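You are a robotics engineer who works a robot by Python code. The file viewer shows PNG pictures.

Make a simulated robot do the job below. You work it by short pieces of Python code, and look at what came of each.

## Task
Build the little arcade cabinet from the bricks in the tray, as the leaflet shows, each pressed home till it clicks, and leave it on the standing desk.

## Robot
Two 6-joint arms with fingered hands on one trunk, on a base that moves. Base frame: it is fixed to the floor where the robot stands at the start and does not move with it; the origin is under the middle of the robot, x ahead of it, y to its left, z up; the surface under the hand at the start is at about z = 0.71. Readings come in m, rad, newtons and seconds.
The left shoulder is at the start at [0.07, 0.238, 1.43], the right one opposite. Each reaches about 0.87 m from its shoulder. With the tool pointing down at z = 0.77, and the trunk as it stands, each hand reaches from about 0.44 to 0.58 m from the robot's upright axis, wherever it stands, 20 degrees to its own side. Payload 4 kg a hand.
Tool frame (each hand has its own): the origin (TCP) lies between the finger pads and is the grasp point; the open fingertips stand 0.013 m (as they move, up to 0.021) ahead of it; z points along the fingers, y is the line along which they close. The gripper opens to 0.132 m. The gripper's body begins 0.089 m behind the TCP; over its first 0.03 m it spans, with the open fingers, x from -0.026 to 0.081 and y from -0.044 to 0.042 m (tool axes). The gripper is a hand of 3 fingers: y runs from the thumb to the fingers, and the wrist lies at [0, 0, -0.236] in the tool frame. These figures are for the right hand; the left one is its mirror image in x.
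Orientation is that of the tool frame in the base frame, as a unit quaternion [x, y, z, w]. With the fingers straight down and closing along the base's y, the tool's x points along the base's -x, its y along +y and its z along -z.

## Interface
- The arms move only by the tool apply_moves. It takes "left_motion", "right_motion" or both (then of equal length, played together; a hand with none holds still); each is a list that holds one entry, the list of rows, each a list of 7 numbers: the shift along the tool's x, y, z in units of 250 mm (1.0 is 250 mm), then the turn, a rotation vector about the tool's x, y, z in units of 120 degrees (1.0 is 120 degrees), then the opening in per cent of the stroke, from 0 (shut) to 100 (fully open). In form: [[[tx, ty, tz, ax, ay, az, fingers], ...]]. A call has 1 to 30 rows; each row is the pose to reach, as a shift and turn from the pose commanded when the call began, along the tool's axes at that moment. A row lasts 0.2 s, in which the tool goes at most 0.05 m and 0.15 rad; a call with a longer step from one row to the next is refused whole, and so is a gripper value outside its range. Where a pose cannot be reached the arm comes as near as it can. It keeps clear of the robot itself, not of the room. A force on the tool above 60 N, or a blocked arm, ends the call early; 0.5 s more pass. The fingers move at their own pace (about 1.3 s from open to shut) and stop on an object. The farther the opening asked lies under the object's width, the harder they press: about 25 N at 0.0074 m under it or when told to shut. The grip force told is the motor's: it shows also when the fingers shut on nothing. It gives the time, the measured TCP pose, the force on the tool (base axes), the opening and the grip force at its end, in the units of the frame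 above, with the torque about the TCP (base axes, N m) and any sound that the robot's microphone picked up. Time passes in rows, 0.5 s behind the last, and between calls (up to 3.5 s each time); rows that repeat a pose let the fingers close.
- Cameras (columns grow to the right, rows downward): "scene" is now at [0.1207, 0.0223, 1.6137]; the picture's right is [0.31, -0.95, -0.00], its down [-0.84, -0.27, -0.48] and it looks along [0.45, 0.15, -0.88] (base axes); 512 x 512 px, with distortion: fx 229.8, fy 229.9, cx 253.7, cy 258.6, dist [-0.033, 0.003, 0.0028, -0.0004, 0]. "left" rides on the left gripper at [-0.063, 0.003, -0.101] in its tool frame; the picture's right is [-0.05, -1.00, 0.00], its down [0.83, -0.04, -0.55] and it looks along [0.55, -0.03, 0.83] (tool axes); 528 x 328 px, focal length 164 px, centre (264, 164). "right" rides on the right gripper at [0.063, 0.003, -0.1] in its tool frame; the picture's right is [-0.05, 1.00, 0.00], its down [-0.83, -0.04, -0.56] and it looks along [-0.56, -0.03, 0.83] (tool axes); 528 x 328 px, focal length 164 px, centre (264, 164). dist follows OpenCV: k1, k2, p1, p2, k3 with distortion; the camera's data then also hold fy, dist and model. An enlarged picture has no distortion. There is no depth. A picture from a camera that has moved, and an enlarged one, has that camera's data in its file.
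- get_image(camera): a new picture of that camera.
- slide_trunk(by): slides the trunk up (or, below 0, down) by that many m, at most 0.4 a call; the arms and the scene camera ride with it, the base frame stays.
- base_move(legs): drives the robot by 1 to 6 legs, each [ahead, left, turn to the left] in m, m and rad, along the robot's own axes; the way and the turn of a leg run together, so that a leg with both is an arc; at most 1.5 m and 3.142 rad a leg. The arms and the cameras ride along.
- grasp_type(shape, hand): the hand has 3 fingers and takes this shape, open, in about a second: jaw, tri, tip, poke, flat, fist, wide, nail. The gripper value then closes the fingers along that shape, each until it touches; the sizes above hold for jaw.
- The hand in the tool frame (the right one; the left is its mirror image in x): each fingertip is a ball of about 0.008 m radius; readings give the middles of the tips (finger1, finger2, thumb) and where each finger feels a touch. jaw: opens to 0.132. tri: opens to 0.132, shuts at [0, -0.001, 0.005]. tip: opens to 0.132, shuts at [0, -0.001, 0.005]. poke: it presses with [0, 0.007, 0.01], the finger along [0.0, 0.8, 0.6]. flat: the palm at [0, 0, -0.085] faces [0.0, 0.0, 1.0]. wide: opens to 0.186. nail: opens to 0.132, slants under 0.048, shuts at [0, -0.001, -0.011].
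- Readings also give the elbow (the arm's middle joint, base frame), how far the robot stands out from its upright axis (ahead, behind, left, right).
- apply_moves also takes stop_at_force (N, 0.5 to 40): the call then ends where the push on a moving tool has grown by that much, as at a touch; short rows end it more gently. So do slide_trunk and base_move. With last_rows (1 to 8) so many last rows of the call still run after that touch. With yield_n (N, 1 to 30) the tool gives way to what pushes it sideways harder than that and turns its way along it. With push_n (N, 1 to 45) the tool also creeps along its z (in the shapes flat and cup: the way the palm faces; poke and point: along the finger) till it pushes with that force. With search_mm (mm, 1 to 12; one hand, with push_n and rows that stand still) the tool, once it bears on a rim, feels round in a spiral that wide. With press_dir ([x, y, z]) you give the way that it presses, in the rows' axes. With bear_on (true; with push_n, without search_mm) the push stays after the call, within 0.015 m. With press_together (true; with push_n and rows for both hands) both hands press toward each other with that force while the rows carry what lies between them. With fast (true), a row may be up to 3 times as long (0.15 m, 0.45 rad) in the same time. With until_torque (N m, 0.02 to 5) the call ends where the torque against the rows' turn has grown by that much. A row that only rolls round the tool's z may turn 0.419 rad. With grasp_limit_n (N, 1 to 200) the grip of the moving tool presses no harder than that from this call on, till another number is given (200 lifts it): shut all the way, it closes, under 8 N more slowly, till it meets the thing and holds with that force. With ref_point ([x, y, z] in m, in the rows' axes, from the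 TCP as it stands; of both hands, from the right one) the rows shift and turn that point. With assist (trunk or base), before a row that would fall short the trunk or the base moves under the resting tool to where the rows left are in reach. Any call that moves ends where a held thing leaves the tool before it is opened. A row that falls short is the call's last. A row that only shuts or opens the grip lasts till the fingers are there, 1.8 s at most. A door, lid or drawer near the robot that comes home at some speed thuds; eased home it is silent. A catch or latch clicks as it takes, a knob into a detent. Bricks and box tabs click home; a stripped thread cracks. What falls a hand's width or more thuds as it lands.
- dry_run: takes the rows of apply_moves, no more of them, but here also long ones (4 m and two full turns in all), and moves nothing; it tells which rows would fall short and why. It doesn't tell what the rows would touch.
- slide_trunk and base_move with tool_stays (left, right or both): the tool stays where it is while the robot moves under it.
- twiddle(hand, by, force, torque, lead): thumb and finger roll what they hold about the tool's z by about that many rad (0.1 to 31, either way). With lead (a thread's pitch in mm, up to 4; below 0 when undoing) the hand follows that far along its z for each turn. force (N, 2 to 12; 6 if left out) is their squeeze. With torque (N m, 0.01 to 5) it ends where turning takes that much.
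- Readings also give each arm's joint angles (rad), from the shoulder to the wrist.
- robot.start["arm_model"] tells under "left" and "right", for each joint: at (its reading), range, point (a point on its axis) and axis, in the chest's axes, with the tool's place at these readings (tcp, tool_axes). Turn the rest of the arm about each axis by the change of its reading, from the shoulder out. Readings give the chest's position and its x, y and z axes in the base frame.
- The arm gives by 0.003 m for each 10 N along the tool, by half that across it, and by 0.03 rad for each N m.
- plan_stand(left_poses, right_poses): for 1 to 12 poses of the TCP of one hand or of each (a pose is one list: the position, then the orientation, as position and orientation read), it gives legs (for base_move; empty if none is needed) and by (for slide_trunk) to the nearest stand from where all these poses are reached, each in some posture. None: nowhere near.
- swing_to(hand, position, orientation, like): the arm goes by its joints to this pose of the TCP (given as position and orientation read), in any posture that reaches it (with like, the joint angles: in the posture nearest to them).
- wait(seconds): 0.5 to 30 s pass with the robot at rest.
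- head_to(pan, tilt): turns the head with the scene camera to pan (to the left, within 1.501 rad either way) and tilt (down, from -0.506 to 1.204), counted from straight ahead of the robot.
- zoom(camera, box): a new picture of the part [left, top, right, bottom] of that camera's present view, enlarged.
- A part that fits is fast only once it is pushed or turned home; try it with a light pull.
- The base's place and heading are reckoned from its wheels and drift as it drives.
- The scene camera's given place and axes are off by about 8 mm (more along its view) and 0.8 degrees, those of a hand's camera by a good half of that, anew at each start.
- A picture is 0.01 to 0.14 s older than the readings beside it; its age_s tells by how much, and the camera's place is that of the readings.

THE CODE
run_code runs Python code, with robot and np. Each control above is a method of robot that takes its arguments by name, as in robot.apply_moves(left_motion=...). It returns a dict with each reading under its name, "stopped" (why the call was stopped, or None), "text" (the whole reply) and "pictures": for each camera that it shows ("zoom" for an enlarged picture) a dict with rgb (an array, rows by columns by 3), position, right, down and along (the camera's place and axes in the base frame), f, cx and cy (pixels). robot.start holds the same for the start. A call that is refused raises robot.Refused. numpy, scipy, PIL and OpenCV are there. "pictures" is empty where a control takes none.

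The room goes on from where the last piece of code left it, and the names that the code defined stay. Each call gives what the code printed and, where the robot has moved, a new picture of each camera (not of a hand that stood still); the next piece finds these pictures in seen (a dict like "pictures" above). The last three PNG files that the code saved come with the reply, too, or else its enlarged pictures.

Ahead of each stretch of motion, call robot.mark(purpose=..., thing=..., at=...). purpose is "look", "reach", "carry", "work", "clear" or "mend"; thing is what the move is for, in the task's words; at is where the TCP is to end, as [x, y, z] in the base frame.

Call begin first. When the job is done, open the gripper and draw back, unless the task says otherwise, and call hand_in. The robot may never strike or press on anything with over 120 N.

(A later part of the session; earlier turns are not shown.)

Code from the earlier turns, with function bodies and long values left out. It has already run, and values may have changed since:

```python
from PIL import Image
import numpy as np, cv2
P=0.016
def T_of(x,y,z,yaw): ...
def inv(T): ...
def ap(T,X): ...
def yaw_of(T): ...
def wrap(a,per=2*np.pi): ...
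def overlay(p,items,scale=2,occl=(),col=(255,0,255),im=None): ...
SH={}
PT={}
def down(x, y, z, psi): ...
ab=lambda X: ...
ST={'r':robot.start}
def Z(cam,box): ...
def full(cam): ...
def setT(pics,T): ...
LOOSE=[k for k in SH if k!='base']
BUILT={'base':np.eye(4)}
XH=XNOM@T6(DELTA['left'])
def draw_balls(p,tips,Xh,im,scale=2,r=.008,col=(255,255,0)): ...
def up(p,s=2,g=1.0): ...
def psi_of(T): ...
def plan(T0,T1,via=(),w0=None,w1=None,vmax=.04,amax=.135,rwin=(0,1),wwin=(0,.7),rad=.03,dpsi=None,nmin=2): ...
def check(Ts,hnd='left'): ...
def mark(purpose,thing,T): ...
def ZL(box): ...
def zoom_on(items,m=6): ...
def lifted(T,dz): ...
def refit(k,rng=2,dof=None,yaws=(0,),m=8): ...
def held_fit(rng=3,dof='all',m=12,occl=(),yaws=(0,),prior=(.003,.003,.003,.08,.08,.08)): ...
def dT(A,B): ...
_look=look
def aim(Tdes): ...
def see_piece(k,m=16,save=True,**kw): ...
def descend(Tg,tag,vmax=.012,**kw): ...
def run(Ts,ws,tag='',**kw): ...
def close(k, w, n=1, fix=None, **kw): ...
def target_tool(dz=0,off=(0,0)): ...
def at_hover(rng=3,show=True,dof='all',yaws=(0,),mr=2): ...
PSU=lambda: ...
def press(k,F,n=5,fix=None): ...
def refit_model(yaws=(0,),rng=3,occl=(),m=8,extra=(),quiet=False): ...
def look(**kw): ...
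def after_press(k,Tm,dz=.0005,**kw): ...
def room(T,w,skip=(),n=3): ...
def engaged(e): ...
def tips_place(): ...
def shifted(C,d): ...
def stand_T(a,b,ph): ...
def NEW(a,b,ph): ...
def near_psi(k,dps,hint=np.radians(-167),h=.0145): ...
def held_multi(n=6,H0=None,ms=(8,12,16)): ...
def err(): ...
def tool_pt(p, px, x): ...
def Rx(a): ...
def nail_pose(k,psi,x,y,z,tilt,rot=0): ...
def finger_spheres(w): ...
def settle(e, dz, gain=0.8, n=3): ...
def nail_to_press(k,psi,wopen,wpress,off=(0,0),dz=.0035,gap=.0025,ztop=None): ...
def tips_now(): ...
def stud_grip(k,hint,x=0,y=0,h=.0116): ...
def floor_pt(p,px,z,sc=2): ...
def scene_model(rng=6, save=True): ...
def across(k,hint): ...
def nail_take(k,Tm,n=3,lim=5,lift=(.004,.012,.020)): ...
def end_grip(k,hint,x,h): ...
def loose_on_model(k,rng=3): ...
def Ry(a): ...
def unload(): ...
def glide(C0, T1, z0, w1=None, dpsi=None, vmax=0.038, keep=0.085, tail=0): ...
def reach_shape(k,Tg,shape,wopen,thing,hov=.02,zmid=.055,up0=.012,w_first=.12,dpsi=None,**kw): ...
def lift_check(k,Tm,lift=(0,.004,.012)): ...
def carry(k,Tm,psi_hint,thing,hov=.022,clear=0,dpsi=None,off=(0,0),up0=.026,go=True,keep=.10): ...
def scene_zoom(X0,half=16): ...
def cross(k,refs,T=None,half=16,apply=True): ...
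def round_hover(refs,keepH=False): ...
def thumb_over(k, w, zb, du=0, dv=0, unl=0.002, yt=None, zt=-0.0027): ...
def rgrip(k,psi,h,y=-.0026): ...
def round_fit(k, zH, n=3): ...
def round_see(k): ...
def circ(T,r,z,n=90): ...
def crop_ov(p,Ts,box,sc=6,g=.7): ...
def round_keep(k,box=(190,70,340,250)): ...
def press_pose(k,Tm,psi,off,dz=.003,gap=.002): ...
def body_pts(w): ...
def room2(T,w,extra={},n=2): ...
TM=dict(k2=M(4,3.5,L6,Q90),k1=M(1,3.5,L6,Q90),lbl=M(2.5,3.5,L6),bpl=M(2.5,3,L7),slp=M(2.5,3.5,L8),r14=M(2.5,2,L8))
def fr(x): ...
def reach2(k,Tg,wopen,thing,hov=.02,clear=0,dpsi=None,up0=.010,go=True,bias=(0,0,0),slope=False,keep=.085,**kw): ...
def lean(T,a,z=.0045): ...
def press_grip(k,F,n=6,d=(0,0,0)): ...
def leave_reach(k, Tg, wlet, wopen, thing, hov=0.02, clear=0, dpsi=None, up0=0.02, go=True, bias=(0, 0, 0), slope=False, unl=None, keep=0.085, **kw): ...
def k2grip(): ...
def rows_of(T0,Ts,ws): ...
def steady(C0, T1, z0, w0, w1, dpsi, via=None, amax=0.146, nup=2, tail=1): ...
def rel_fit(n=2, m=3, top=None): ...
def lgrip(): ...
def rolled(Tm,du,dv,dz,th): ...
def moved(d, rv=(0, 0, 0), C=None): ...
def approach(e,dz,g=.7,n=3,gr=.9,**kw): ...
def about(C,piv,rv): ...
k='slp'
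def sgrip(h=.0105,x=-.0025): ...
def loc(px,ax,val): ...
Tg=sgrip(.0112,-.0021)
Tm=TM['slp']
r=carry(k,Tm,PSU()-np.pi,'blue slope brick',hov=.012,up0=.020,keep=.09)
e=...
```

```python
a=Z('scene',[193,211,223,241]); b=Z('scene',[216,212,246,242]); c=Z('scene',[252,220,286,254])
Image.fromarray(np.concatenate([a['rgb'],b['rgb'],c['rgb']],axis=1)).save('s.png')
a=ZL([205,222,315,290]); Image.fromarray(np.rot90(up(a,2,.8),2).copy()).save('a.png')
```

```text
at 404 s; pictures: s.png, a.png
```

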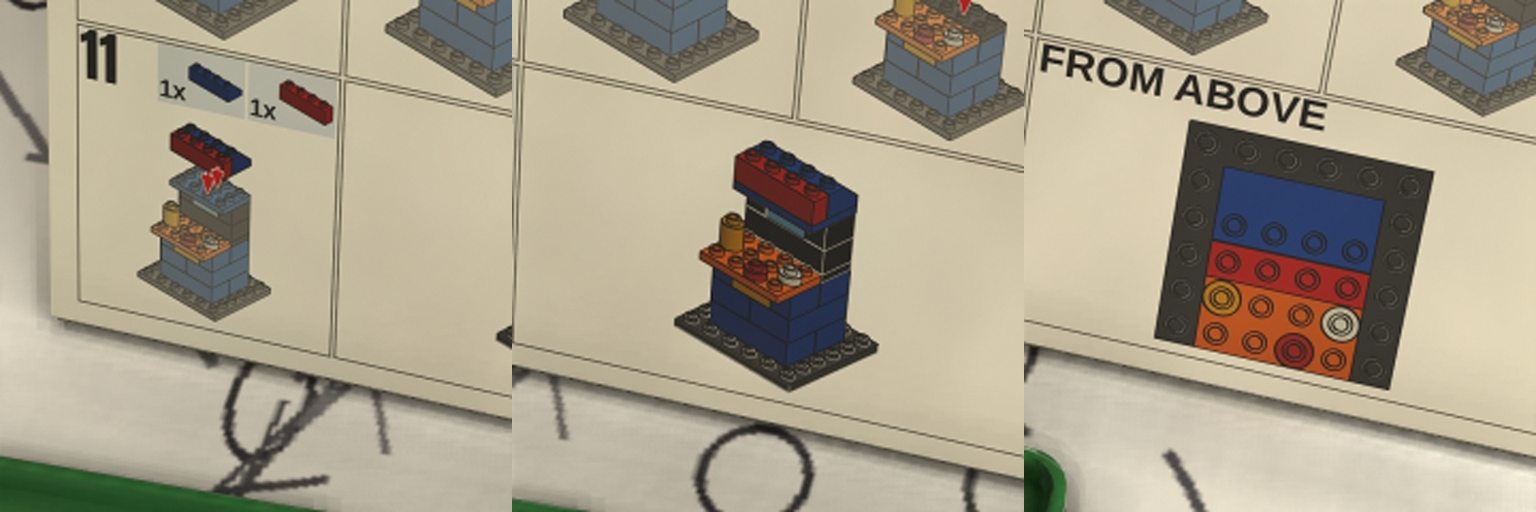

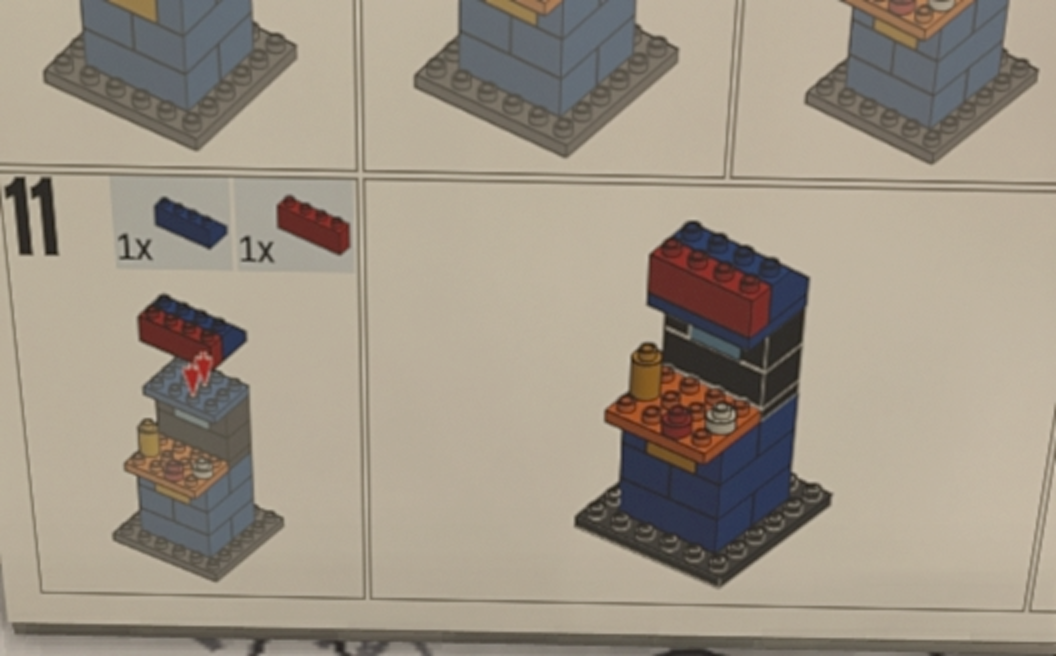

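```python
mark('work',ST['thing'],target_tool(0)); r=approach(e,.0060,.62,gr=.5); e=at_hover()
```

```text
time: 405.5 | position: [0.5097, 0.0355, 0.8509] | orientation: [0.994, 0.105, 0.001, 0.009] | ft_force: [-1.1, 0.2, -0.2] | wrist_torque: [-0.02, 0.02, 0.02] | gripper_width: 0.0581 | grasp_force: 12.1 | fingertips: [[-0.0129, 0.037, 0.0051], [0.0122, 0.0368, 0.0047], [0.0003, -0.038, 0.0039]] | touch: [[-0.0115, 0.0314, 0.0045], [0.0125, 0.0307, 0.005], [0.0002, -0.0323, 0.0047]] | joint angles: [-0.243, 0.384, 0.0, 2.028, 0.394, -1.751, -1.391] | left joints allow a turn about the tool's z of: [1.571, -4.363] | stops so far: 1, the hardest at 63 N
look: n 631 inl 0.79 tool [0.504 0.041 0.85 ] vs plan mm [1.69 1.62 0.72] mrad [ 1.7 -3.7 -3.2] vs read [0.9 1.6 1.1]
   actual - commanded [ 1.7  1.6  0.7  1.7 -3.7 -3.2]
held slp in tool mm [ 2.22 -0.47 15.65] change [ 0.05 -0.02  0.05] mrad [ 1.  1. -1.] up [-0.  0.] inl 0.90 sd [0.03 0.08 0.15 4.28 4.75 2.96]
model moved mm [ 0.02 -0.02  0.  ] deg -0.02 inl 0.75
piece vs target (u,v,z): mm [-0.23  1.15  5.94] mrad [ 0. -1. -2.]
at 405 s; pictures: scene, left, a.png
```

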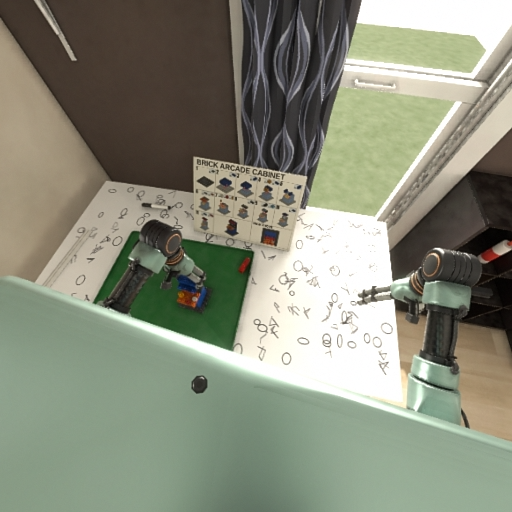

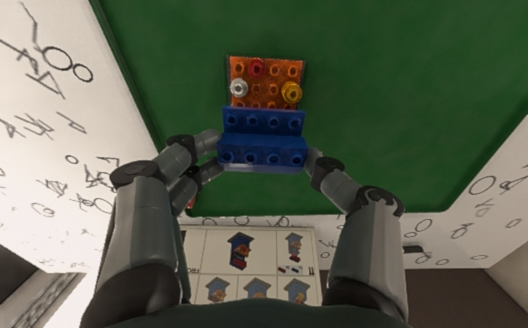

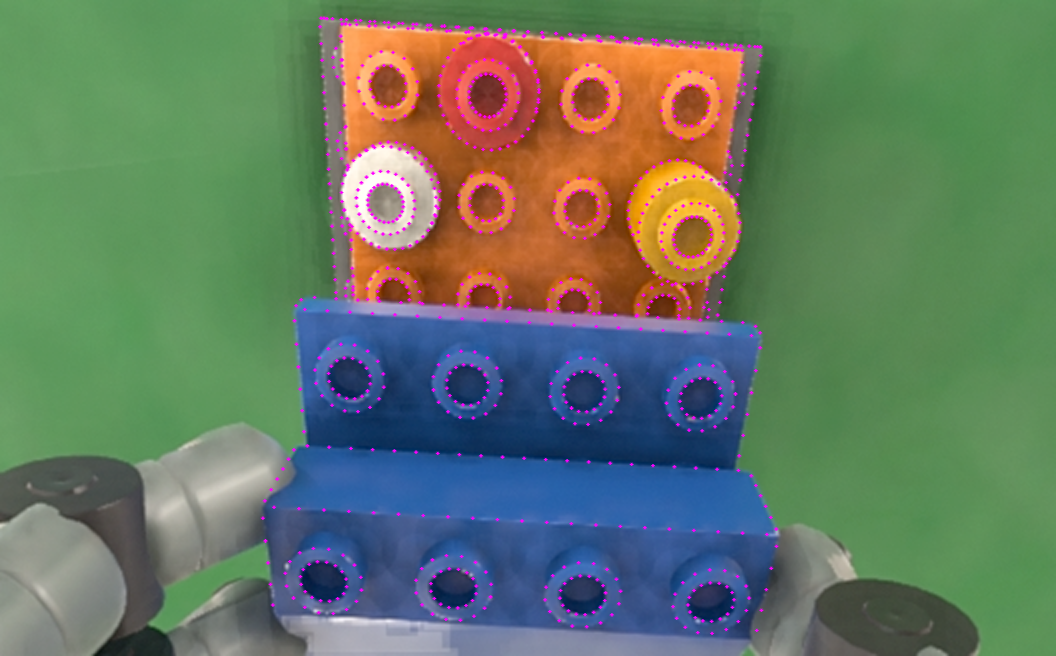

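```python
Ts=[moved((-e[0]*.5,-e[1]*.9,dz-e[2])) for dz in (.0054,.0044,.0027)]; r=run(Ts,[ST['w']]*3,'set '+k); e=at_hover(); print(engaged(e))
```

```text
time: 406.3 | position: [0.5106, 0.0349, 0.8482] | orientation: [0.994, 0.105, 0.001, 0.008] | ft_force: [-0.3, 1.6, 1.3] | wrist_torque: [0.0, 0.01, -0.01] | gripper_width: 0.0581 | grasp_force: 11.8 | fingertips: [[-0.0129, 0.037, 0.0051], [0.0122, 0.0368, 0.0047], [0.0003, -0.038, 0.0039]] | touch: [[-0.0118, 0.0305, 0.0049], [0.0122, 0.0307, 0.0052], [0.0002, -0.0317, 0.0042]] | joint angles: [-0.246, 0.38, 0.0, 2.025, 0.387, -1.744, -1.396] | left joints allow a turn about the tool's z of: [1.571, -4.363] | stops so far: 1, the hardest at 63 N
look: n 662 inl 0.81 tool [0.503 0.041 0.847] vs plan mm [1.88 1.45 1.06] mrad [ 1.5 -4.2 -2.9] vs read [-0.5  1.4  0.7]
   actual - commanded [ 1.9  1.5  1.1  1.5 -4.2 -2.9]
held slp in tool mm [ 2.23 -0.44 15.39] change [ 0.02  0.03 -0.27] mrad [-1.  5.  0.] up [-0.006  0.001] inl 0.92 sd [0.03 0.08 0.15 4.2  4.81 2.92]
model moved mm [-0.03  0.02  0.  ] deg 0.01 inl 0.77
piece vs target (u,v,z): mm [0.15 0.31 3.31] mrad [ 6. -2. -2.]
True
at 406 s; pictures: scene, a.png
```

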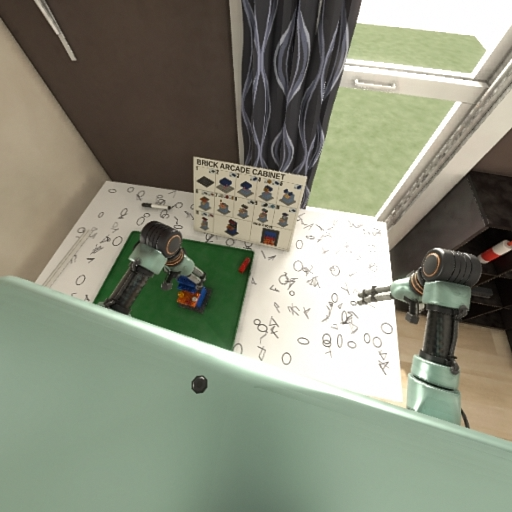

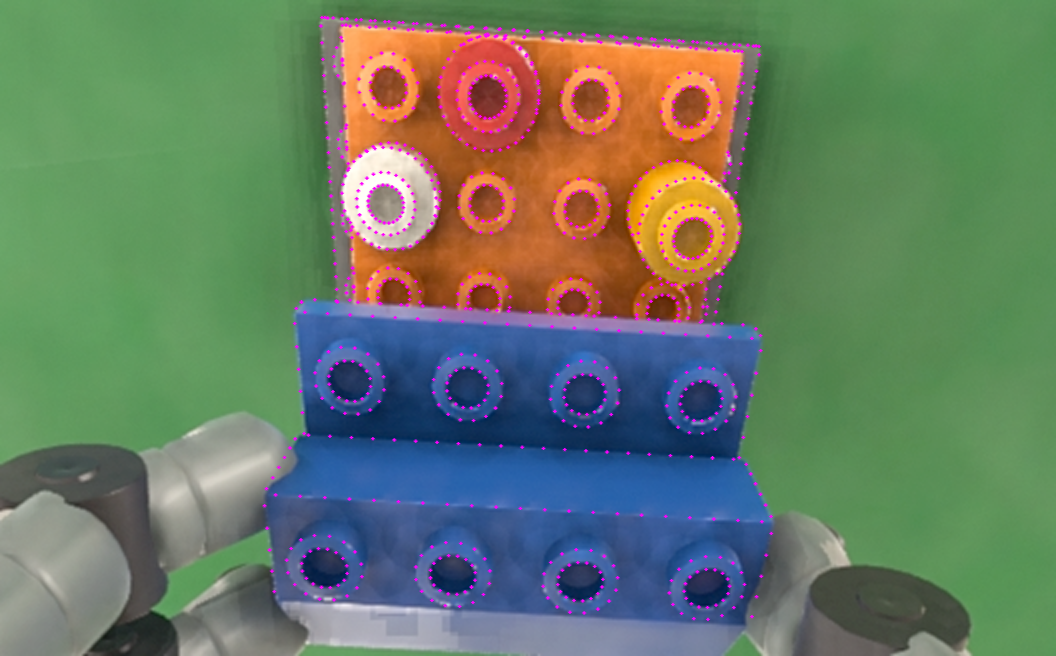

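```python
def two_pose(Tp,sep,dv,z,fx=-.0122,side=1):
    # hand pose with thumb and one finger on a line along u, 'sep' apart, their middle dv behind the place's middle; side: fingers toward +u
    dy=np.sqrt(sep**2-fx**2); w=dy-.0174; f=np.array([fx,w/2+.0082,0]); t=np.array([0,-(w/2+.0092),0]); m=(f+t)/2
    psi=PSU()-(np.pi if side>0 else 0); T=down(0,0,0,psi); d=T[:3,:3]@(f-t); u=PT['base'][:3,0]*side
    psi+=wrap(np.arctan2(u[1],u[0])-np.arctan2(d[1],d[0])); X=ap(PT['base'],Tp[:3,3]+[0,dv,z])
    return down(*X,psi)@T_of(-m[0],-m[1],0,0),w
A0,wp=two_pose(ST['Tm'],.047,-.0052,.0418); print(np.degrees(psi_of(A0)),wp)
C0=lifted(ST['C'],.0004); ST['D'][2]=.3; A=aim(A0); wo=.074
T2,_=plan(C0,lifted(A,.002),via=[[*C0[:2,3],A[2,3]+.002]],vmax=.010,rad=.004,rwin=(.55,1),nmin=7)
ws=[wp if T[2,3]>A[2,3]-.001 else wo for T in T2]; Ts=[C0]+T2+[A]; ws=[wo]+ws+[wp]; print(np.round(ws,3)); print(check(Ts)[:2])
mark('work',ST['thing'],lifted(A,-.008)); r=run(Ts,ws,'to press '+k,grasp_limit_n=200); ST['held']=None
T,e=after_press(k,ST['Tm'],dz=.0035)
```

```text
-152.9646773489066 0.02798898544801371
[0.074 0.074 0.074 0.074 0.074 0.074 0.028 0.028 0.028]
(np.float64(1.1417175423572764e-05), array([0.915, 0.782, 0.437, 2.441, 0.182, 1.603]))
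time: 409.4 | position: [0.5101, 0.0388, 0.8722] | orientation: [0.973, 0.232, -0.004, -0.002] | ft_force: [0.2, 0.2, -0.7] | wrist_torque: [0.04, -0.01, -0.05] | gripper_width: 0.0313 | grasp_force: 7.1 | fingertips: [[-0.0121, 0.0214, 0.0047], [0.0127, 0.0212, 0.0046], [-0.0003, -0.0219, 0.0022]] | joint angles: [-0.223, 0.407, 0.0, 2.075, 0.405, -1.817, -1.107] | left joints allow a turn about the tool's z of: [1.745, -4.014] | stops so far: 1, the hardest at 63 N
look: n 587 inl 0.76 tool [0.505 0.045 0.869] vs plan mm [ 0.91  3.4  -0.15] mrad [ 3.1  1.6 -3.3] vs read [-0.1  2.2 -0.9]
   actual - commanded [ 0.9  3.4 -0.2  3.1  1.6 -3.3]
model moved mm [0.   0.01 0.  ] deg -0.03 inl 0.68
slp seat: mm [-0.3   0.52  2.32] mrad [3. 9. 2.] inl 0.75 sd [0.04 0.09 0.22 4.31 3.96 2.3 ]
tips in model frame, from the place: [[20.6, -5.9, 36.6], [13.9, 18.0, 36.6], [-24.3, -5.7, 39.2]]
at 409 s; pictures: scene, left, a.png
```

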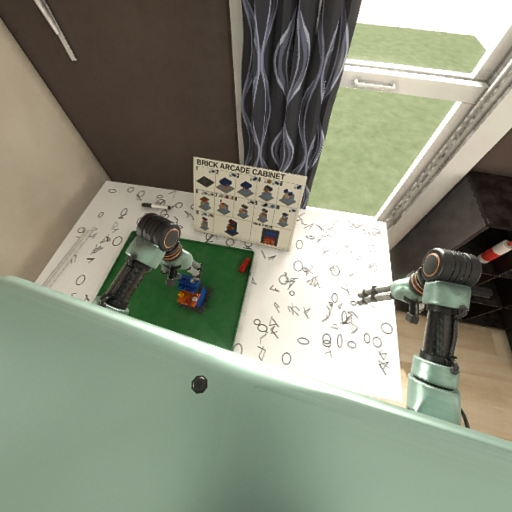

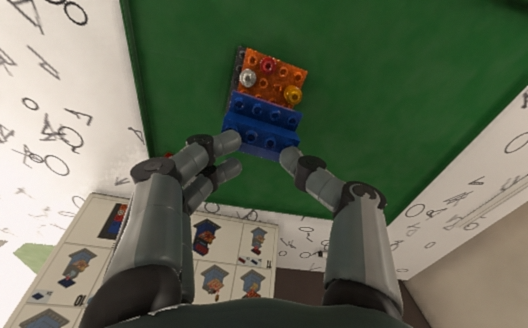

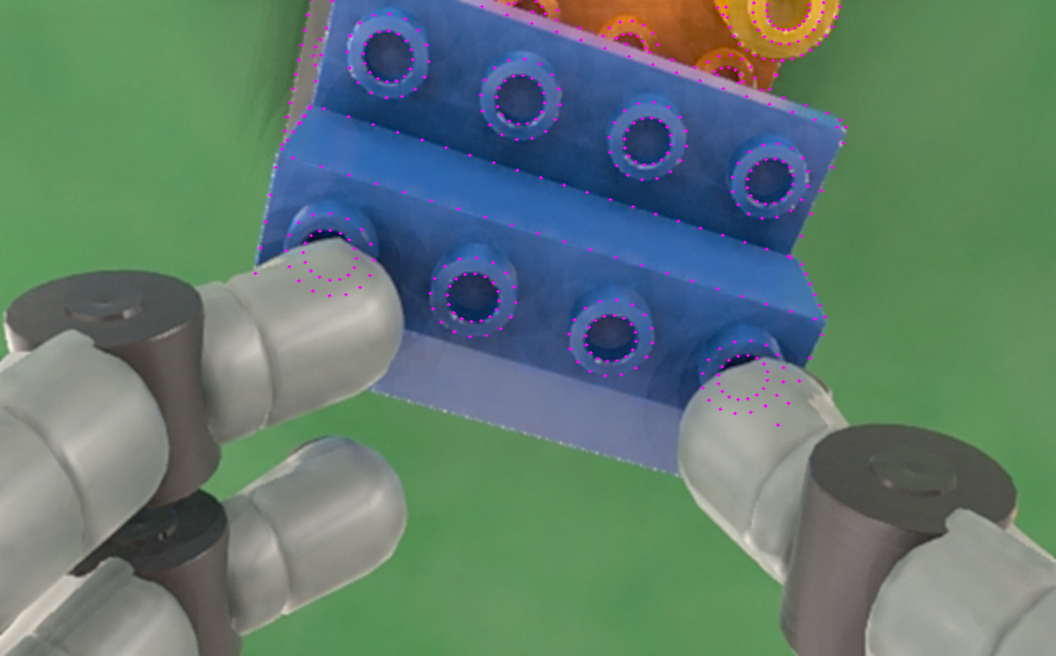

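```python
piv=ap(ST['T'],np.array([-.006,0,.012])); C1=shifted(about(ST['C'],piv,(0,-.025,0)),(.0016,.0004,0))
r=run([C1],[ST['w']],'centre '+k,quiet=True); f=look(log=False); tips_place()
tp=ap(inv(PT['base'])@ST['T'],np.array(ST['r']['left_fingertips']))-ST['Tm'][:3,3]
if abs(tp[0,0]-.0235)<.0025 and abs(tp[2,0]+.0235)<.0025 and -.0068<tp[0,1]<-.004 and -.0068<tp[2,1]<-.004:
    r=press(k,36,n=6); T,e=after_press(k,ST['Tm'],dz=.0005)
```

```text
look: n 626 inl 0.58 tool [0.505 0.043 0.87 ] vs plan mm [1.16 2.86 0.45] mrad [-0.9  1.2 -3.1] vs read [-0.2  2.5 -0.3]
model moved mm [-0.01  0.    0.  ] deg 0.01 inl 0.56
look: n 626 inl 0.58 tool [0.505 0.043 0.87 ] vs plan mm [-0.    0.   -0.01] mrad [0.  0.2 0.3] vs read [-0.2  2.5 -0.3]
   actual - commanded [ 1.2  2.9  0.4 -0.9  1.4 -2.8]
tips from the place [[22.6, -5.3, 37.9], [16.0, 18.6, 37.6], [-23.1, -4.4, 36.7]]
time: 411.9 | position: [0.5141, 0.0369, 0.8594] | orientation: [0.973, 0.232, -0.003, 0.01] | ft_force: [-2.5, 1.3, 20.8] | mean force: [-1.6, 1.83, 21.54] | wrist_torque: [-0.03, 0.14, -0.01] | gripper_width: 0.0249 | grasp_force: 0.1 | fingertips: [[-0.0124, 0.0131, 0.0012], [0.0121, 0.0134, 0.0035], [-0.0003, -0.0139, -0.0001]] | touch: [[-0.0111, 0.0135, 0.0073], -, [-0.0019, -0.0126, 0.0074]] | joint angles: [-0.222, 0.4, 0.0, 2.032, 0.421, -1.778, -1.122] | left joints allow a turn about the tool's z of: [1.745, -4.014] | heard: click | stops so far: 1, the hardest at 63 N
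look: n 625 inl 0.80 tool [0.506 0.043 0.858] vs plan mm [-0.79  1.77  0.86] mrad [-1.1 -1.  -3.8] vs read [-1.3  1.4  0. ]
   actual - commanded [ 1.9  2.3  8.1  3.7 -1.  -7.9]
model moved mm [0.03 0.02 0.  ] deg 0.03 inl 0.67
slp seat: mm [-0.16  0.85  0.26] mrad [33. 11.  5.] inl 0.65 sd [0.04 0.08 0.26 8.51 4.76 2.64]
tips in model frame, from the place: [[15.1, -6.9, 28.9], [9.1, 16.9, 26.4], [-14.1, -2.1, 29.6]]
at 412 s; pictures: scene, left, a.png
```

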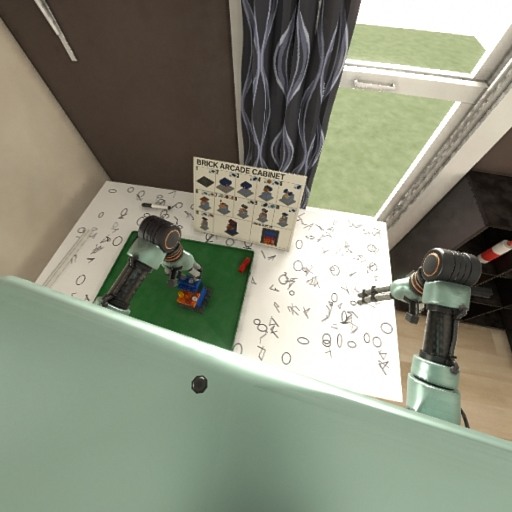

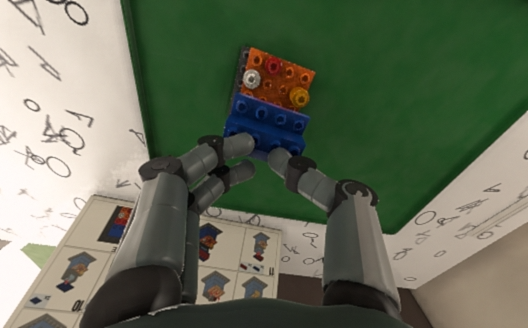

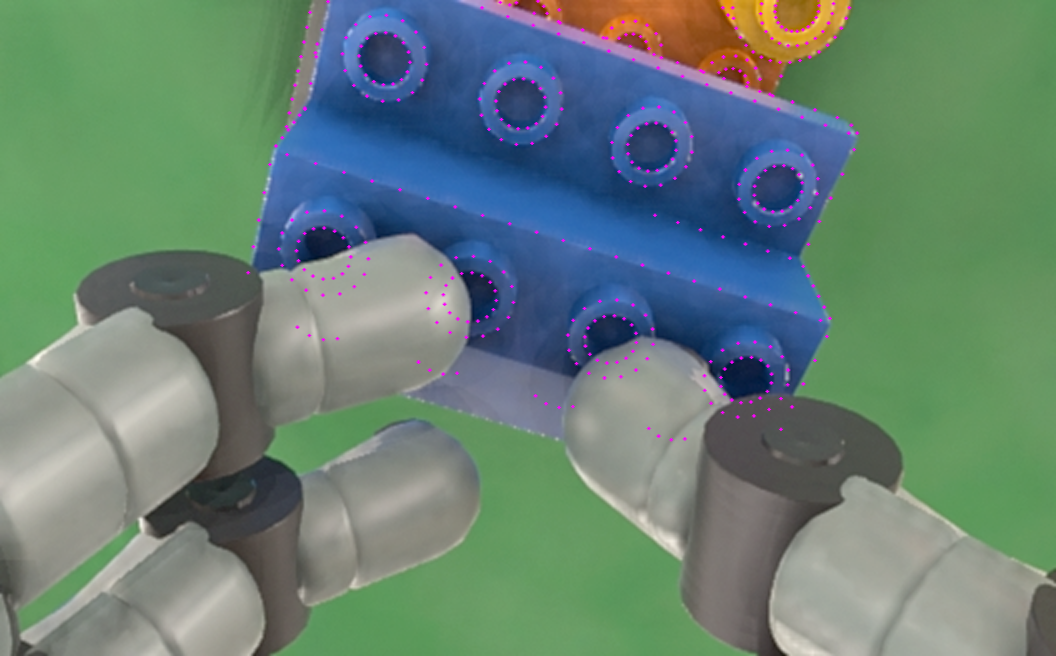

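```python
BUILT['slp']=ST['Tm'].copy()
T=PT['base']@ST['Tm']; p=zoom_on([(SH[k],T)],m=8); Image.fromarray(overlay(p,[(SH[k],T),(SH['bpl'],PT['base']@BUILT['bpl'])],im=up(p,2,.6))).save('a.png')
s=scene_zoom(T[:3,3],14); Image.fromarray(up(s,2,.7)).save('s.png')
k='r14'
def pinch(k,hint,fx,h,dv=0):
    # two-point grip by the ends: the line from the thumb to the finger at fx runs along the piece
    L=SH[k][0]*P-.0002; sep=L+.012; dy=np.sqrt(sep**2-fx**2); f=np.array([fx,dy/2-.0005,0]); t=np.array([0,-dy/2-.0005,0]); m=(f+t)/2
    out=[]
    for side in (1,-1):
        u=PT[k][:3,0]*side; psi=np.arctan2(u[1],u[0])-np.pi/2; T=down(0,0,0,psi); d=T[:3,:3]@(f-t); psi+=wrap(np.arctan2(u[1],u[0])-np.arctan2(d[1],d[0]))
        out.append(down(*ap(PT[k],np.array([0,dv,h+.0047])),psi)@T_of(-m[0],-m[1],0,0))
    return min(out,key=lambda T:abs(wrap(psi_of(T)-hint)))
for hint in (-90,90):
  for fx in (-.012,.012):
    T=pinch(k,np.radians(hint),fx,.0145); print(hint,fx,'psi %.0f'%np.degrees(psi_of(T)),fr(room(T,.074,skip=(k,),n=1)),check([T])[1].round(2),(ap(inv(PT[k])@T,np.array([[-.012,.045,.005],[.012,.045,.005],[0,-.046,.004]]))*1000).round(0).tolist())
print(ab(PT[k][:3,3]),np.degrees(yaw_of(PT[k])))
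```

```text
-90 -0.012 psi -81 [('rim', 1.8)] [1.49 0.31 0.99 2.77 0.64 3.  ] [[46.0, 1.0, 14.0], [42.0, 25.0, 14.0], [-46.0, -1.0, 15.0]]
-90 0.012 psi -99 [('rim', -2.9)] [1.48 0.28 0.99 2.75 0.64 2.69] [[42.0, -25.0, 14.0], [46.0, -1.0, 14.0], [-46.0, 1.0, 15.0]]
90 -0.012 psi 99 [('rim', 1.3)] [1.49 0.28 0.99 2.75 0.64 0.  ] [[-46.0, -1.0, 14.0], [-42.0, -25.0, 14.0], [46.0, 1.0, 15.0]]
90 0.012 psi 81 [('rim', -0.6)] [1.5  0.31 0.98 2.77 0.64 0.  ] [[-42.0, 25.0, 14.0], [-46.0, 1.0, 14.0], [46.0, -1.0, 15.0]]
[ 0.637 -0.265] -0.27199982864083444
at 412 s; pictures: a.png, s.png
```

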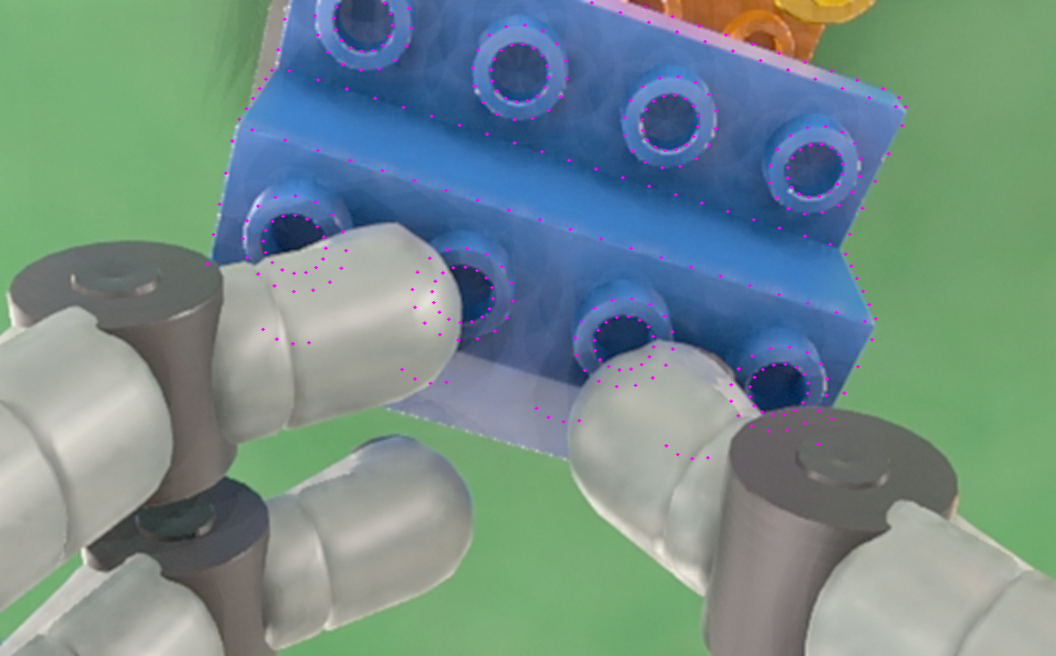

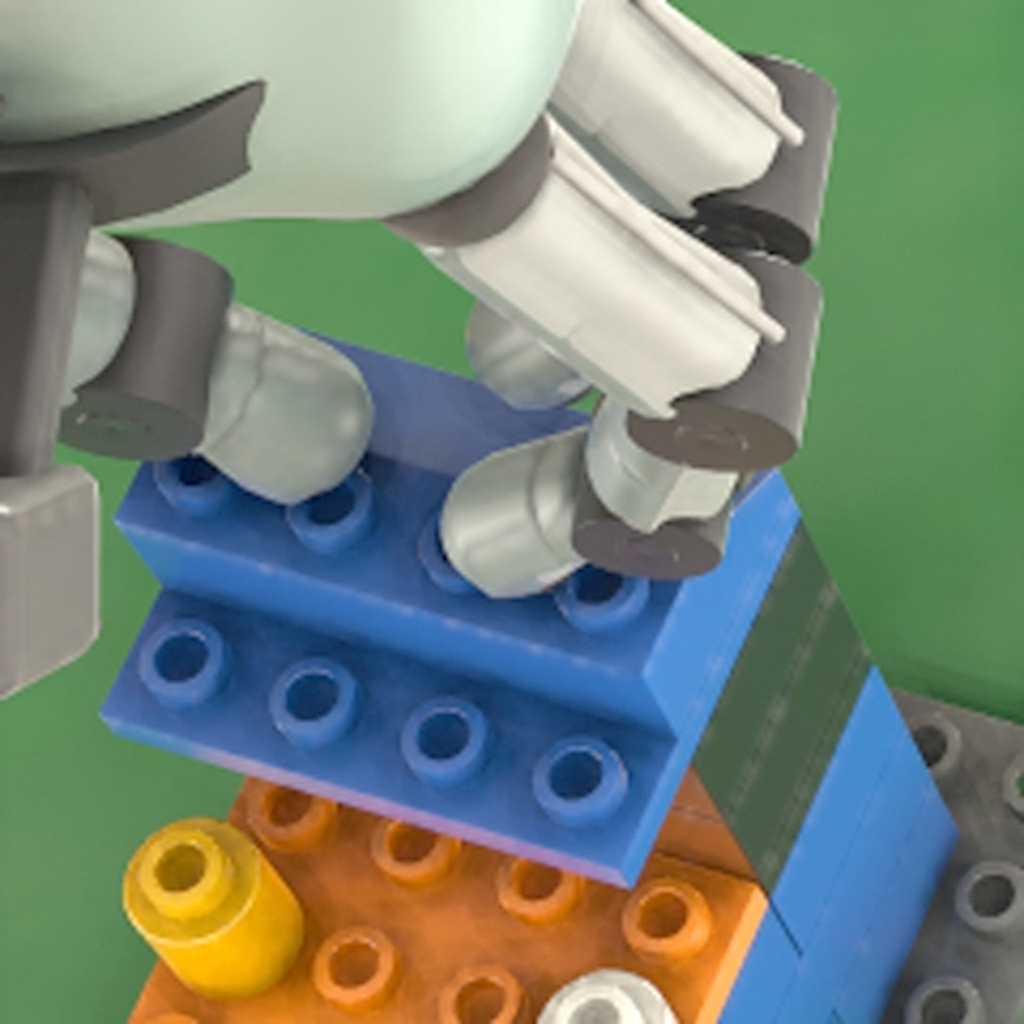

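```python
Tg=pinch(k,np.radians(-90),-.012,.0160); print(fr(room(Tg,.073,skip=(k,),n=2)))
r=reach2(k,Tg,.073,'red 1x4 brick',hov=.019,slope=True,keep=.085,up0=.012,bias=(-1.5,1,0))
if r is not None: see_piece(k,m=14); print('want',((inv(lifted(Tg,.019))@PT[k])[:3,3]*1000).round(2), ST['D'])
```

```text
[('rim', 2.7)]
rows 5 13 least room on the way ('r14', 10.9) body ('slp', 59.0) every row is in reach
time: 416.2 | position: [0.6968, -0.0552, 0.7543] | orientation: [0.653, 0.757, -0.002, 0.001] | ft_force: [-0.2, -0.3, 0.4] | wrist_torque: [0.02, -0.03, 0.0] | gripper_width: 0.0723 | grasp_force: 0.1 | fingertips: [[-0.0118, 0.0438, 0.0047], [0.0113, 0.0439, 0.0063], [-0.0001, -0.0467, 0.0033]] | joint angles: [0.307, -0.105, 0.0, 1.14, -0.098, -1.449, -0.01] | left joints allow a turn about the tool's z of: [2.967, -2.967] | stops so far: 1, the hardest at 63 N
look: n 235 inl 0.56 tool [ 0.689 -0.048  0.752] vs plan mm [ 0.02  1.73 -0.9 ] mrad [-13.4   1.4   1.1] vs read [-1.6  2.5 -0.3]
model moved mm [-4.68  9.59  0.  ] deg 2.66 inl 0.13
   actual - commanded [  0.    1.7  -0.9 -13.4   1.4   1.1]
r14 moved mm [-0.02  0.    0.  ] deg 0.11 inl 0.91
   in tool mm [-5.53 -1.64 38.88]
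want [-5.99 -0.52 39.7 ] [  0.019   1.734  -0.899 -13.41    1.424   1.137]
at 416 s; pictures: scene, left, a.png
```

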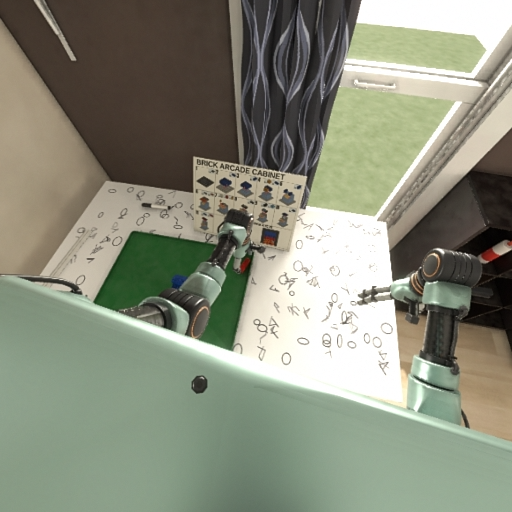

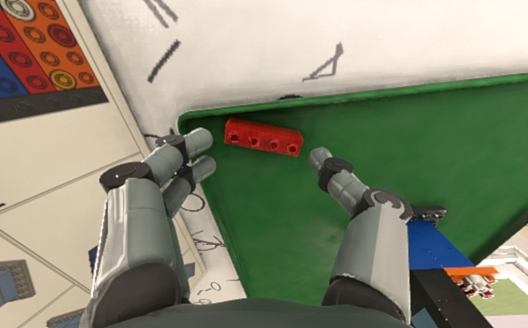

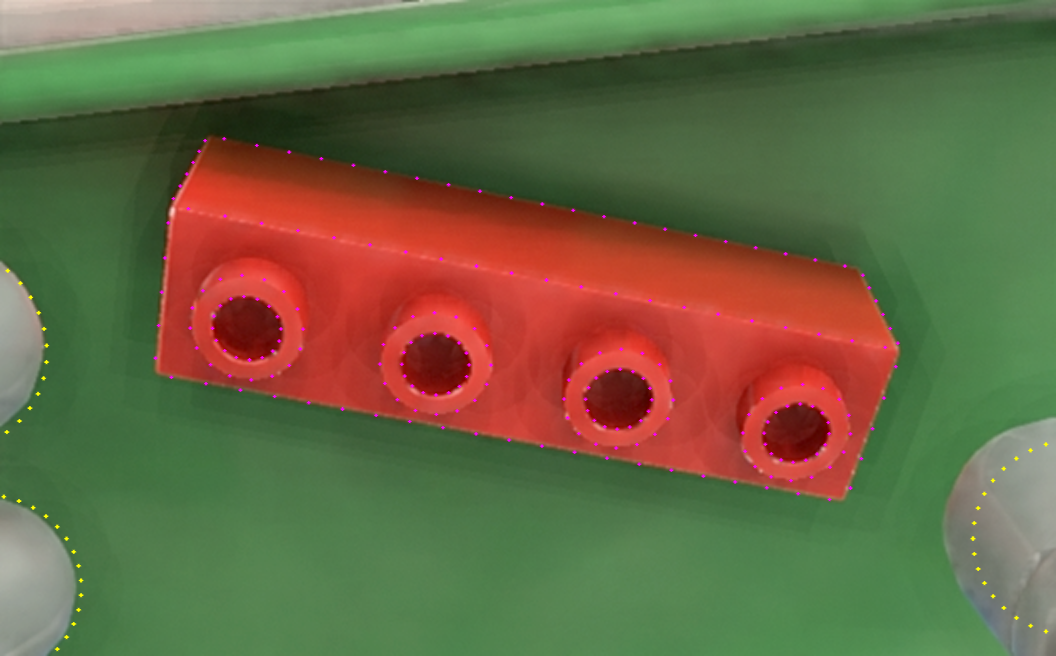

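```python
Tg=pinch(k,np.radians(-90),-.012,.0160); ST['D'][3:]=0; ST['D'][:3]=[-.4,1.7,0.2]
r=descend(Tg,'down '+k,vmax=.009); f=_look(items=[(SH[k],PT[k])],log=False); ST['D']=dT(ST['T'],ST['C']); T,inf,p=refit(k,m=14)
Image.fromarray(draw_balls(p,np.array(ST['r']['left_fingertips']),XH,overlay(p,[(SH[k],PT[k])],im=up(p,2,.75)))).save('a.png')
print((ap(inv(PT[k])@ST['T'],np.array(r['left_fingertips']))*1000).round(1))
```

```text
time: 417.0 | position: [0.6953, -0.056, 0.734] | orientation: [0.653, 0.757, -0.002, 0.001] | ft_force: [-0.7, 0.0, -0.2] | wrist_torque: [-0.01, -0.03, -0.01] | gripper_width: 0.0723 | grasp_force: 0.0 | fingertips: [[-0.0118, 0.0438, 0.0047], [0.0113, 0.0439, 0.0063], [-0.0001, -0.0467, 0.0033]] | joint angles: [0.321, -0.101, 0.0, 1.059, -0.094, -1.382, -0.005] | left joints allow a turn about the tool's z of: [2.967, -2.967] | stops so far: 1, the hardest at 63 N
look: n 207 inl 0.87 tool [ 0.688 -0.049  0.733] vs plan mm [-0.68  1.06 -0.35] mrad [-7.8  4.  -1.6] vs read [-1.9  2.2  0.2]
r14 moved mm [ 0.   -0.01  0.  ] deg 0.00 inl 0.89
[[ 44.4   0.5  15.3]
 [ 40.8  23.4  13.5]
 [-46.9  -2.1  17.1]]
at 417 s; pictures: scene, left, a.png
```

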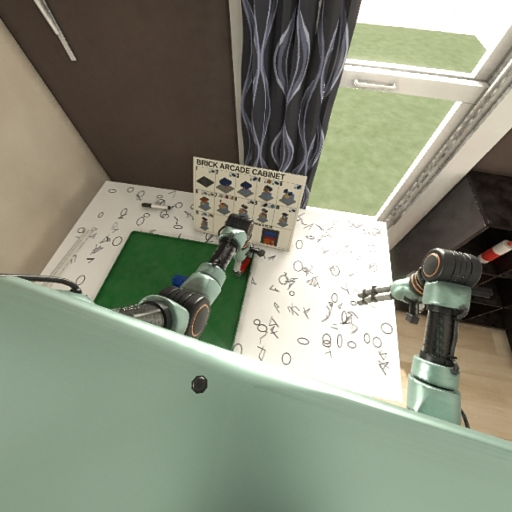

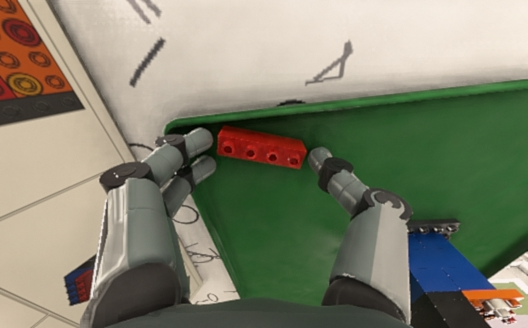

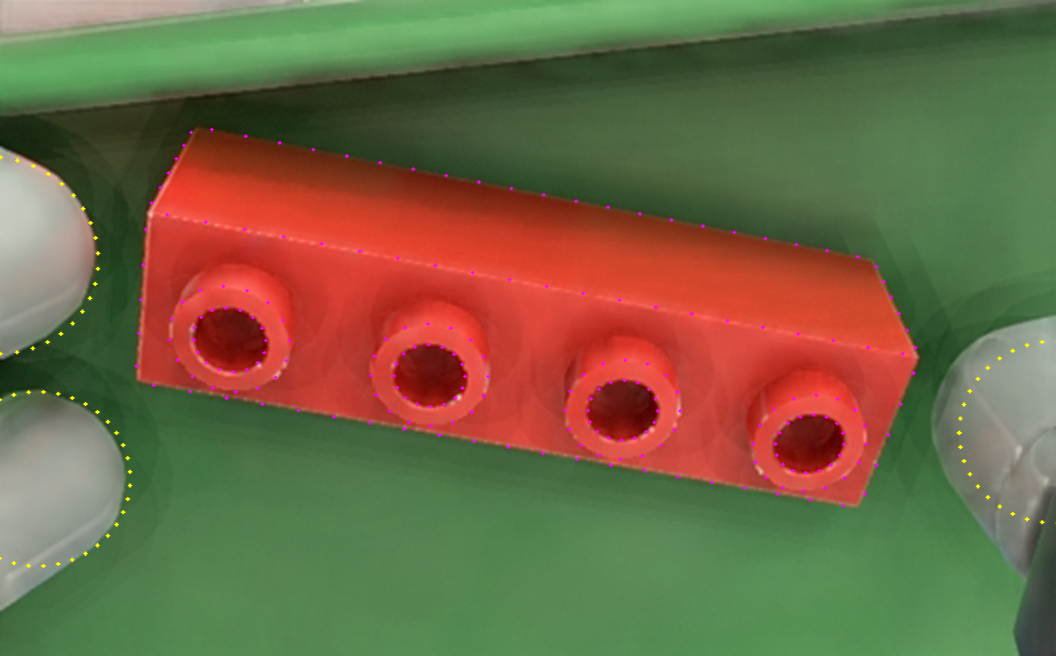

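```python
fx=ST['T'].copy(); fx[:3,3]+=PT[k][:3,1]*.001+[0,0,-.0003]
C=aim(fx); r=run([C,C,C],[ST['w'],.044,.044],'shut '+k,grasp_limit_n=200); ST['held']=k; LOOSE.remove(k); ST['T']=fx.copy(); ST['H']=inv(fx)@PT[k]
f=full('left'); ST['f']=f; T,inf,p=held_fit(rng=3,m=16)
Image.fromarray(draw_balls(p,np.array(ST['r']['left_fingertips']),XH,overlay(p,[(SH[k],T)],im=up(p,2,.75)))).save('a.png')
print((ap(inv(ST['H']),np.array(ST['r']['left_fingertips']))*1000).round(1))
```

```text
time: 418.5 | position: [0.6947, -0.0545, 0.7339] | orientation: [0.653, 0.757, -0.001, 0.002] | ft_force: [-0.2, -0.3, 0.0] | mean force: [0.09, -0.08, 0.19] | wrist_torque: [-0.03, -0.01, 0.03] | gripper_width: 0.0484 | grasp_force: 20.0 | fingertips: [[-0.0116, 0.0423, 0.0049], [0.0117, 0.014, 0.0015], [0.0, -0.0303, 0.0032]] | touch: [[-0.0102, 0.0385, 0.0051], -, [-0.001, -0.0249, 0.0036]] | joint angles: [0.323, -0.098, 0.0, 1.056, -0.091, -1.379, -0.007] | left joints allow a turn about the tool's z of: [2.967, -2.967] | stops so far: 1, the hardest at 63 N
Traceback (most recent call last):
  File "code289", line 3, in <module>
    f=full('left'); ST['f']=f; T,inf,p=held_fit(rng=3,m=16)
                                       ~~~~~~~~^^^^^^^^^^^^
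  File "code30", line 4, in held_fit
    k=ST['held']; T0=ST['T']@ST['H']; p=zoom_on([(SH[k],T0)],m=m); best=None
                                        ~~~~~~~^^^^^^^^^^^^^^^^^^
  File "code20", line 25, in zoom_on
    p=ZL(box_for(ST['f'],np.vstack([corners(sh,T) for sh,T in items]),m)); setT([p],ST['f']['T']); return p
                                                                                    ~~~~~~~^^^^^
KeyError: 'T'
at 418 s; pictures: scene, left, 4359_zoom.png
```

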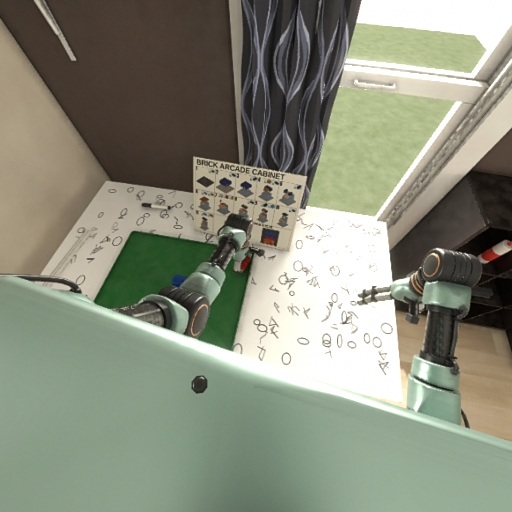

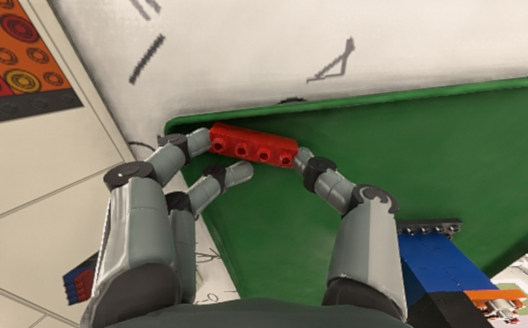

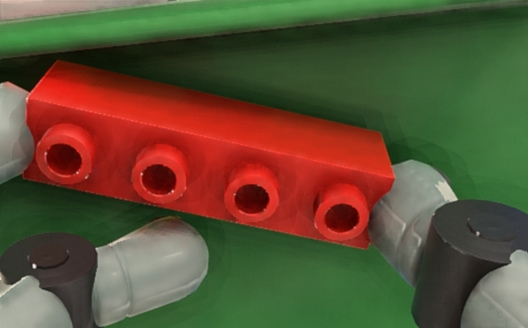

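```python
def refresh_held(shift=None):
    f=full('left'); setT([f],ST['T']@XH); ST['f']=f
    if shift is not None: ST['H']=T_of(*shift,0)@ST['H']
    T,inf,p=held_fit(rng=4,m=16)
    Image.fromarray(draw_balls(p,np.array(ST['r']['left_fingertips']),XH,overlay(p,[(SH[ST['held']],T)],im=up(p,2,.75)))).save('a.png')
    print((ap(inv(ST['H']),np.array(ST['r']['left_fingertips']))*1000).round(1))
refresh_held((0,.007,0))
```

```text
held r14 in tool mm [-7.05  5.71 18.99] change [-0.79 -1.12 -0.9 ] mrad [36.  3. 15.] up [0.036 0.002] inl 0.89 sd [0.02 0.07 0.13 3.51 3.31 2.04]
[[ 36.4   1.9  15.2]
 [  4.4  20.   17.5]
 [-37.2   0.9  14.6]]
at 418 s; pictures: a.png
```

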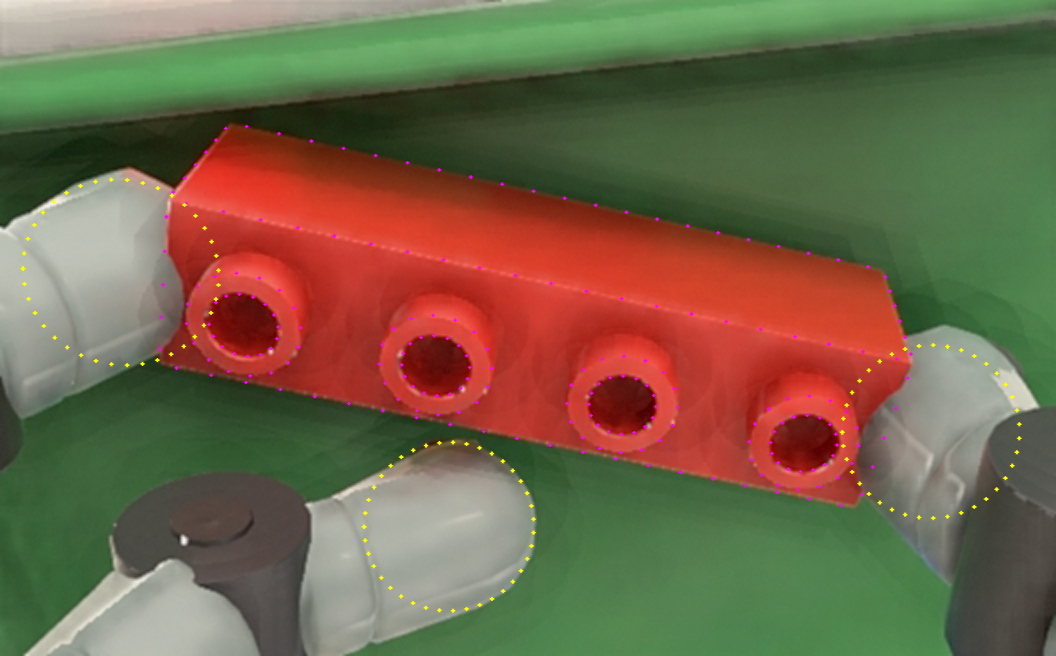

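```python
Tm=TM['r14']
r=carry(k,Tm,np.radians(22),'red 1x4 brick',hov=.0275,up0=.02,off=(0,-.003),keep=.085)
if r is not None:
    f=_look(log=False); print(ST['inf']['inl']); T,inf,p=held_fit(rng=4,m=14); refit_model(yaws=(0,-2,2),rng=6,occl=[(SH[k],T)],m=8)
    e=at_hover(mr=3); print((ap(inv(ST['H']),np.array(ST['r']['left_fingertips']))*1000).round(1))
```

```text
rows 21 least room: fingers ('slp', 14.9) piece ('slp', 7.1) psi 22
time: 423.2 | position: [0.4821, 0.0235, 0.8765] | orientation: [-0.184, 0.983, 0.015, 0.001] | ft_force: [-0.1, -1.0, 0.9] | wrist_torque: [0.0, -0.01, 0.01] | gripper_width: 0.0487 | grasp_force: 16.0 | fingertips: [[-0.012, 0.0408, 0.0059], [0.0123, 0.019, 0.0024], [0.0003, -0.0328, 0.0039]] | touch: [[-0.0117, 0.0356, 0.0059], -, [-0.001, -0.027, 0.0043]] | joint angles: [-0.33, 0.375, 0.0, 2.187, 0.333, -1.822, 1.955] | left joints allow a turn about the tool's z of: [4.887, -1.047] | stops so far: 1, the hardest at 63 N
look: n 417 inl 0.36 tool [0.478 0.026 0.873] vs plan mm [ 3.18  0.48 -0.41] mrad [ -1.6   3.1 -60.6] vs read [ 2.6 -0.2 -0.4]
0.36400541271989173
held r14 in tool mm [-6.89  4.84 20.23] change [ 0.16 -0.87  1.24] mrad [-18.  -5.   3.] up [ 0.004 -0.017] inl 0.89 sd [0.03 0.08 0.15 4.27 3.46 2.16]
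model moved mm [-3.34 15.62  0.  ] deg 0.06 inl 0.55
look: n 580 inl 0.57 tool [0.478 0.026 0.873] vs plan mm [-0.06 -0.02 -0.14] mrad [ 0.6 -0.5 -0.6] vs read [ 2.6 -0.2 -0.6]
model moved mm [ 0.01 -0.01  0.  ] deg -0.01 inl 0.54
   actual - commanded [  3.1   0.5  -0.5  -1.    2.7 -61.1]
held r14 in tool mm [-6.93  4.86 20.11] change [-0.04  0.02 -0.12] mrad [-0.  2. -2.] up [ 0.006 -0.017] inl 0.85 sd [0.03 0.08 0.15 4.32 3.73 2.27]
model moved mm [-0.  0.  0.] deg 0.01 inl 0.55
piece vs target (u,v,z): mm [19.24  1.13 25.49] mrad [ -3.  18. -63.]
[[ 36.1   1.3  14.7]
 [ 10.4  21.5  17.7]
 [-38.6   0.7  15.7]]
at 423 s; pictures: scene, left, a.png
```

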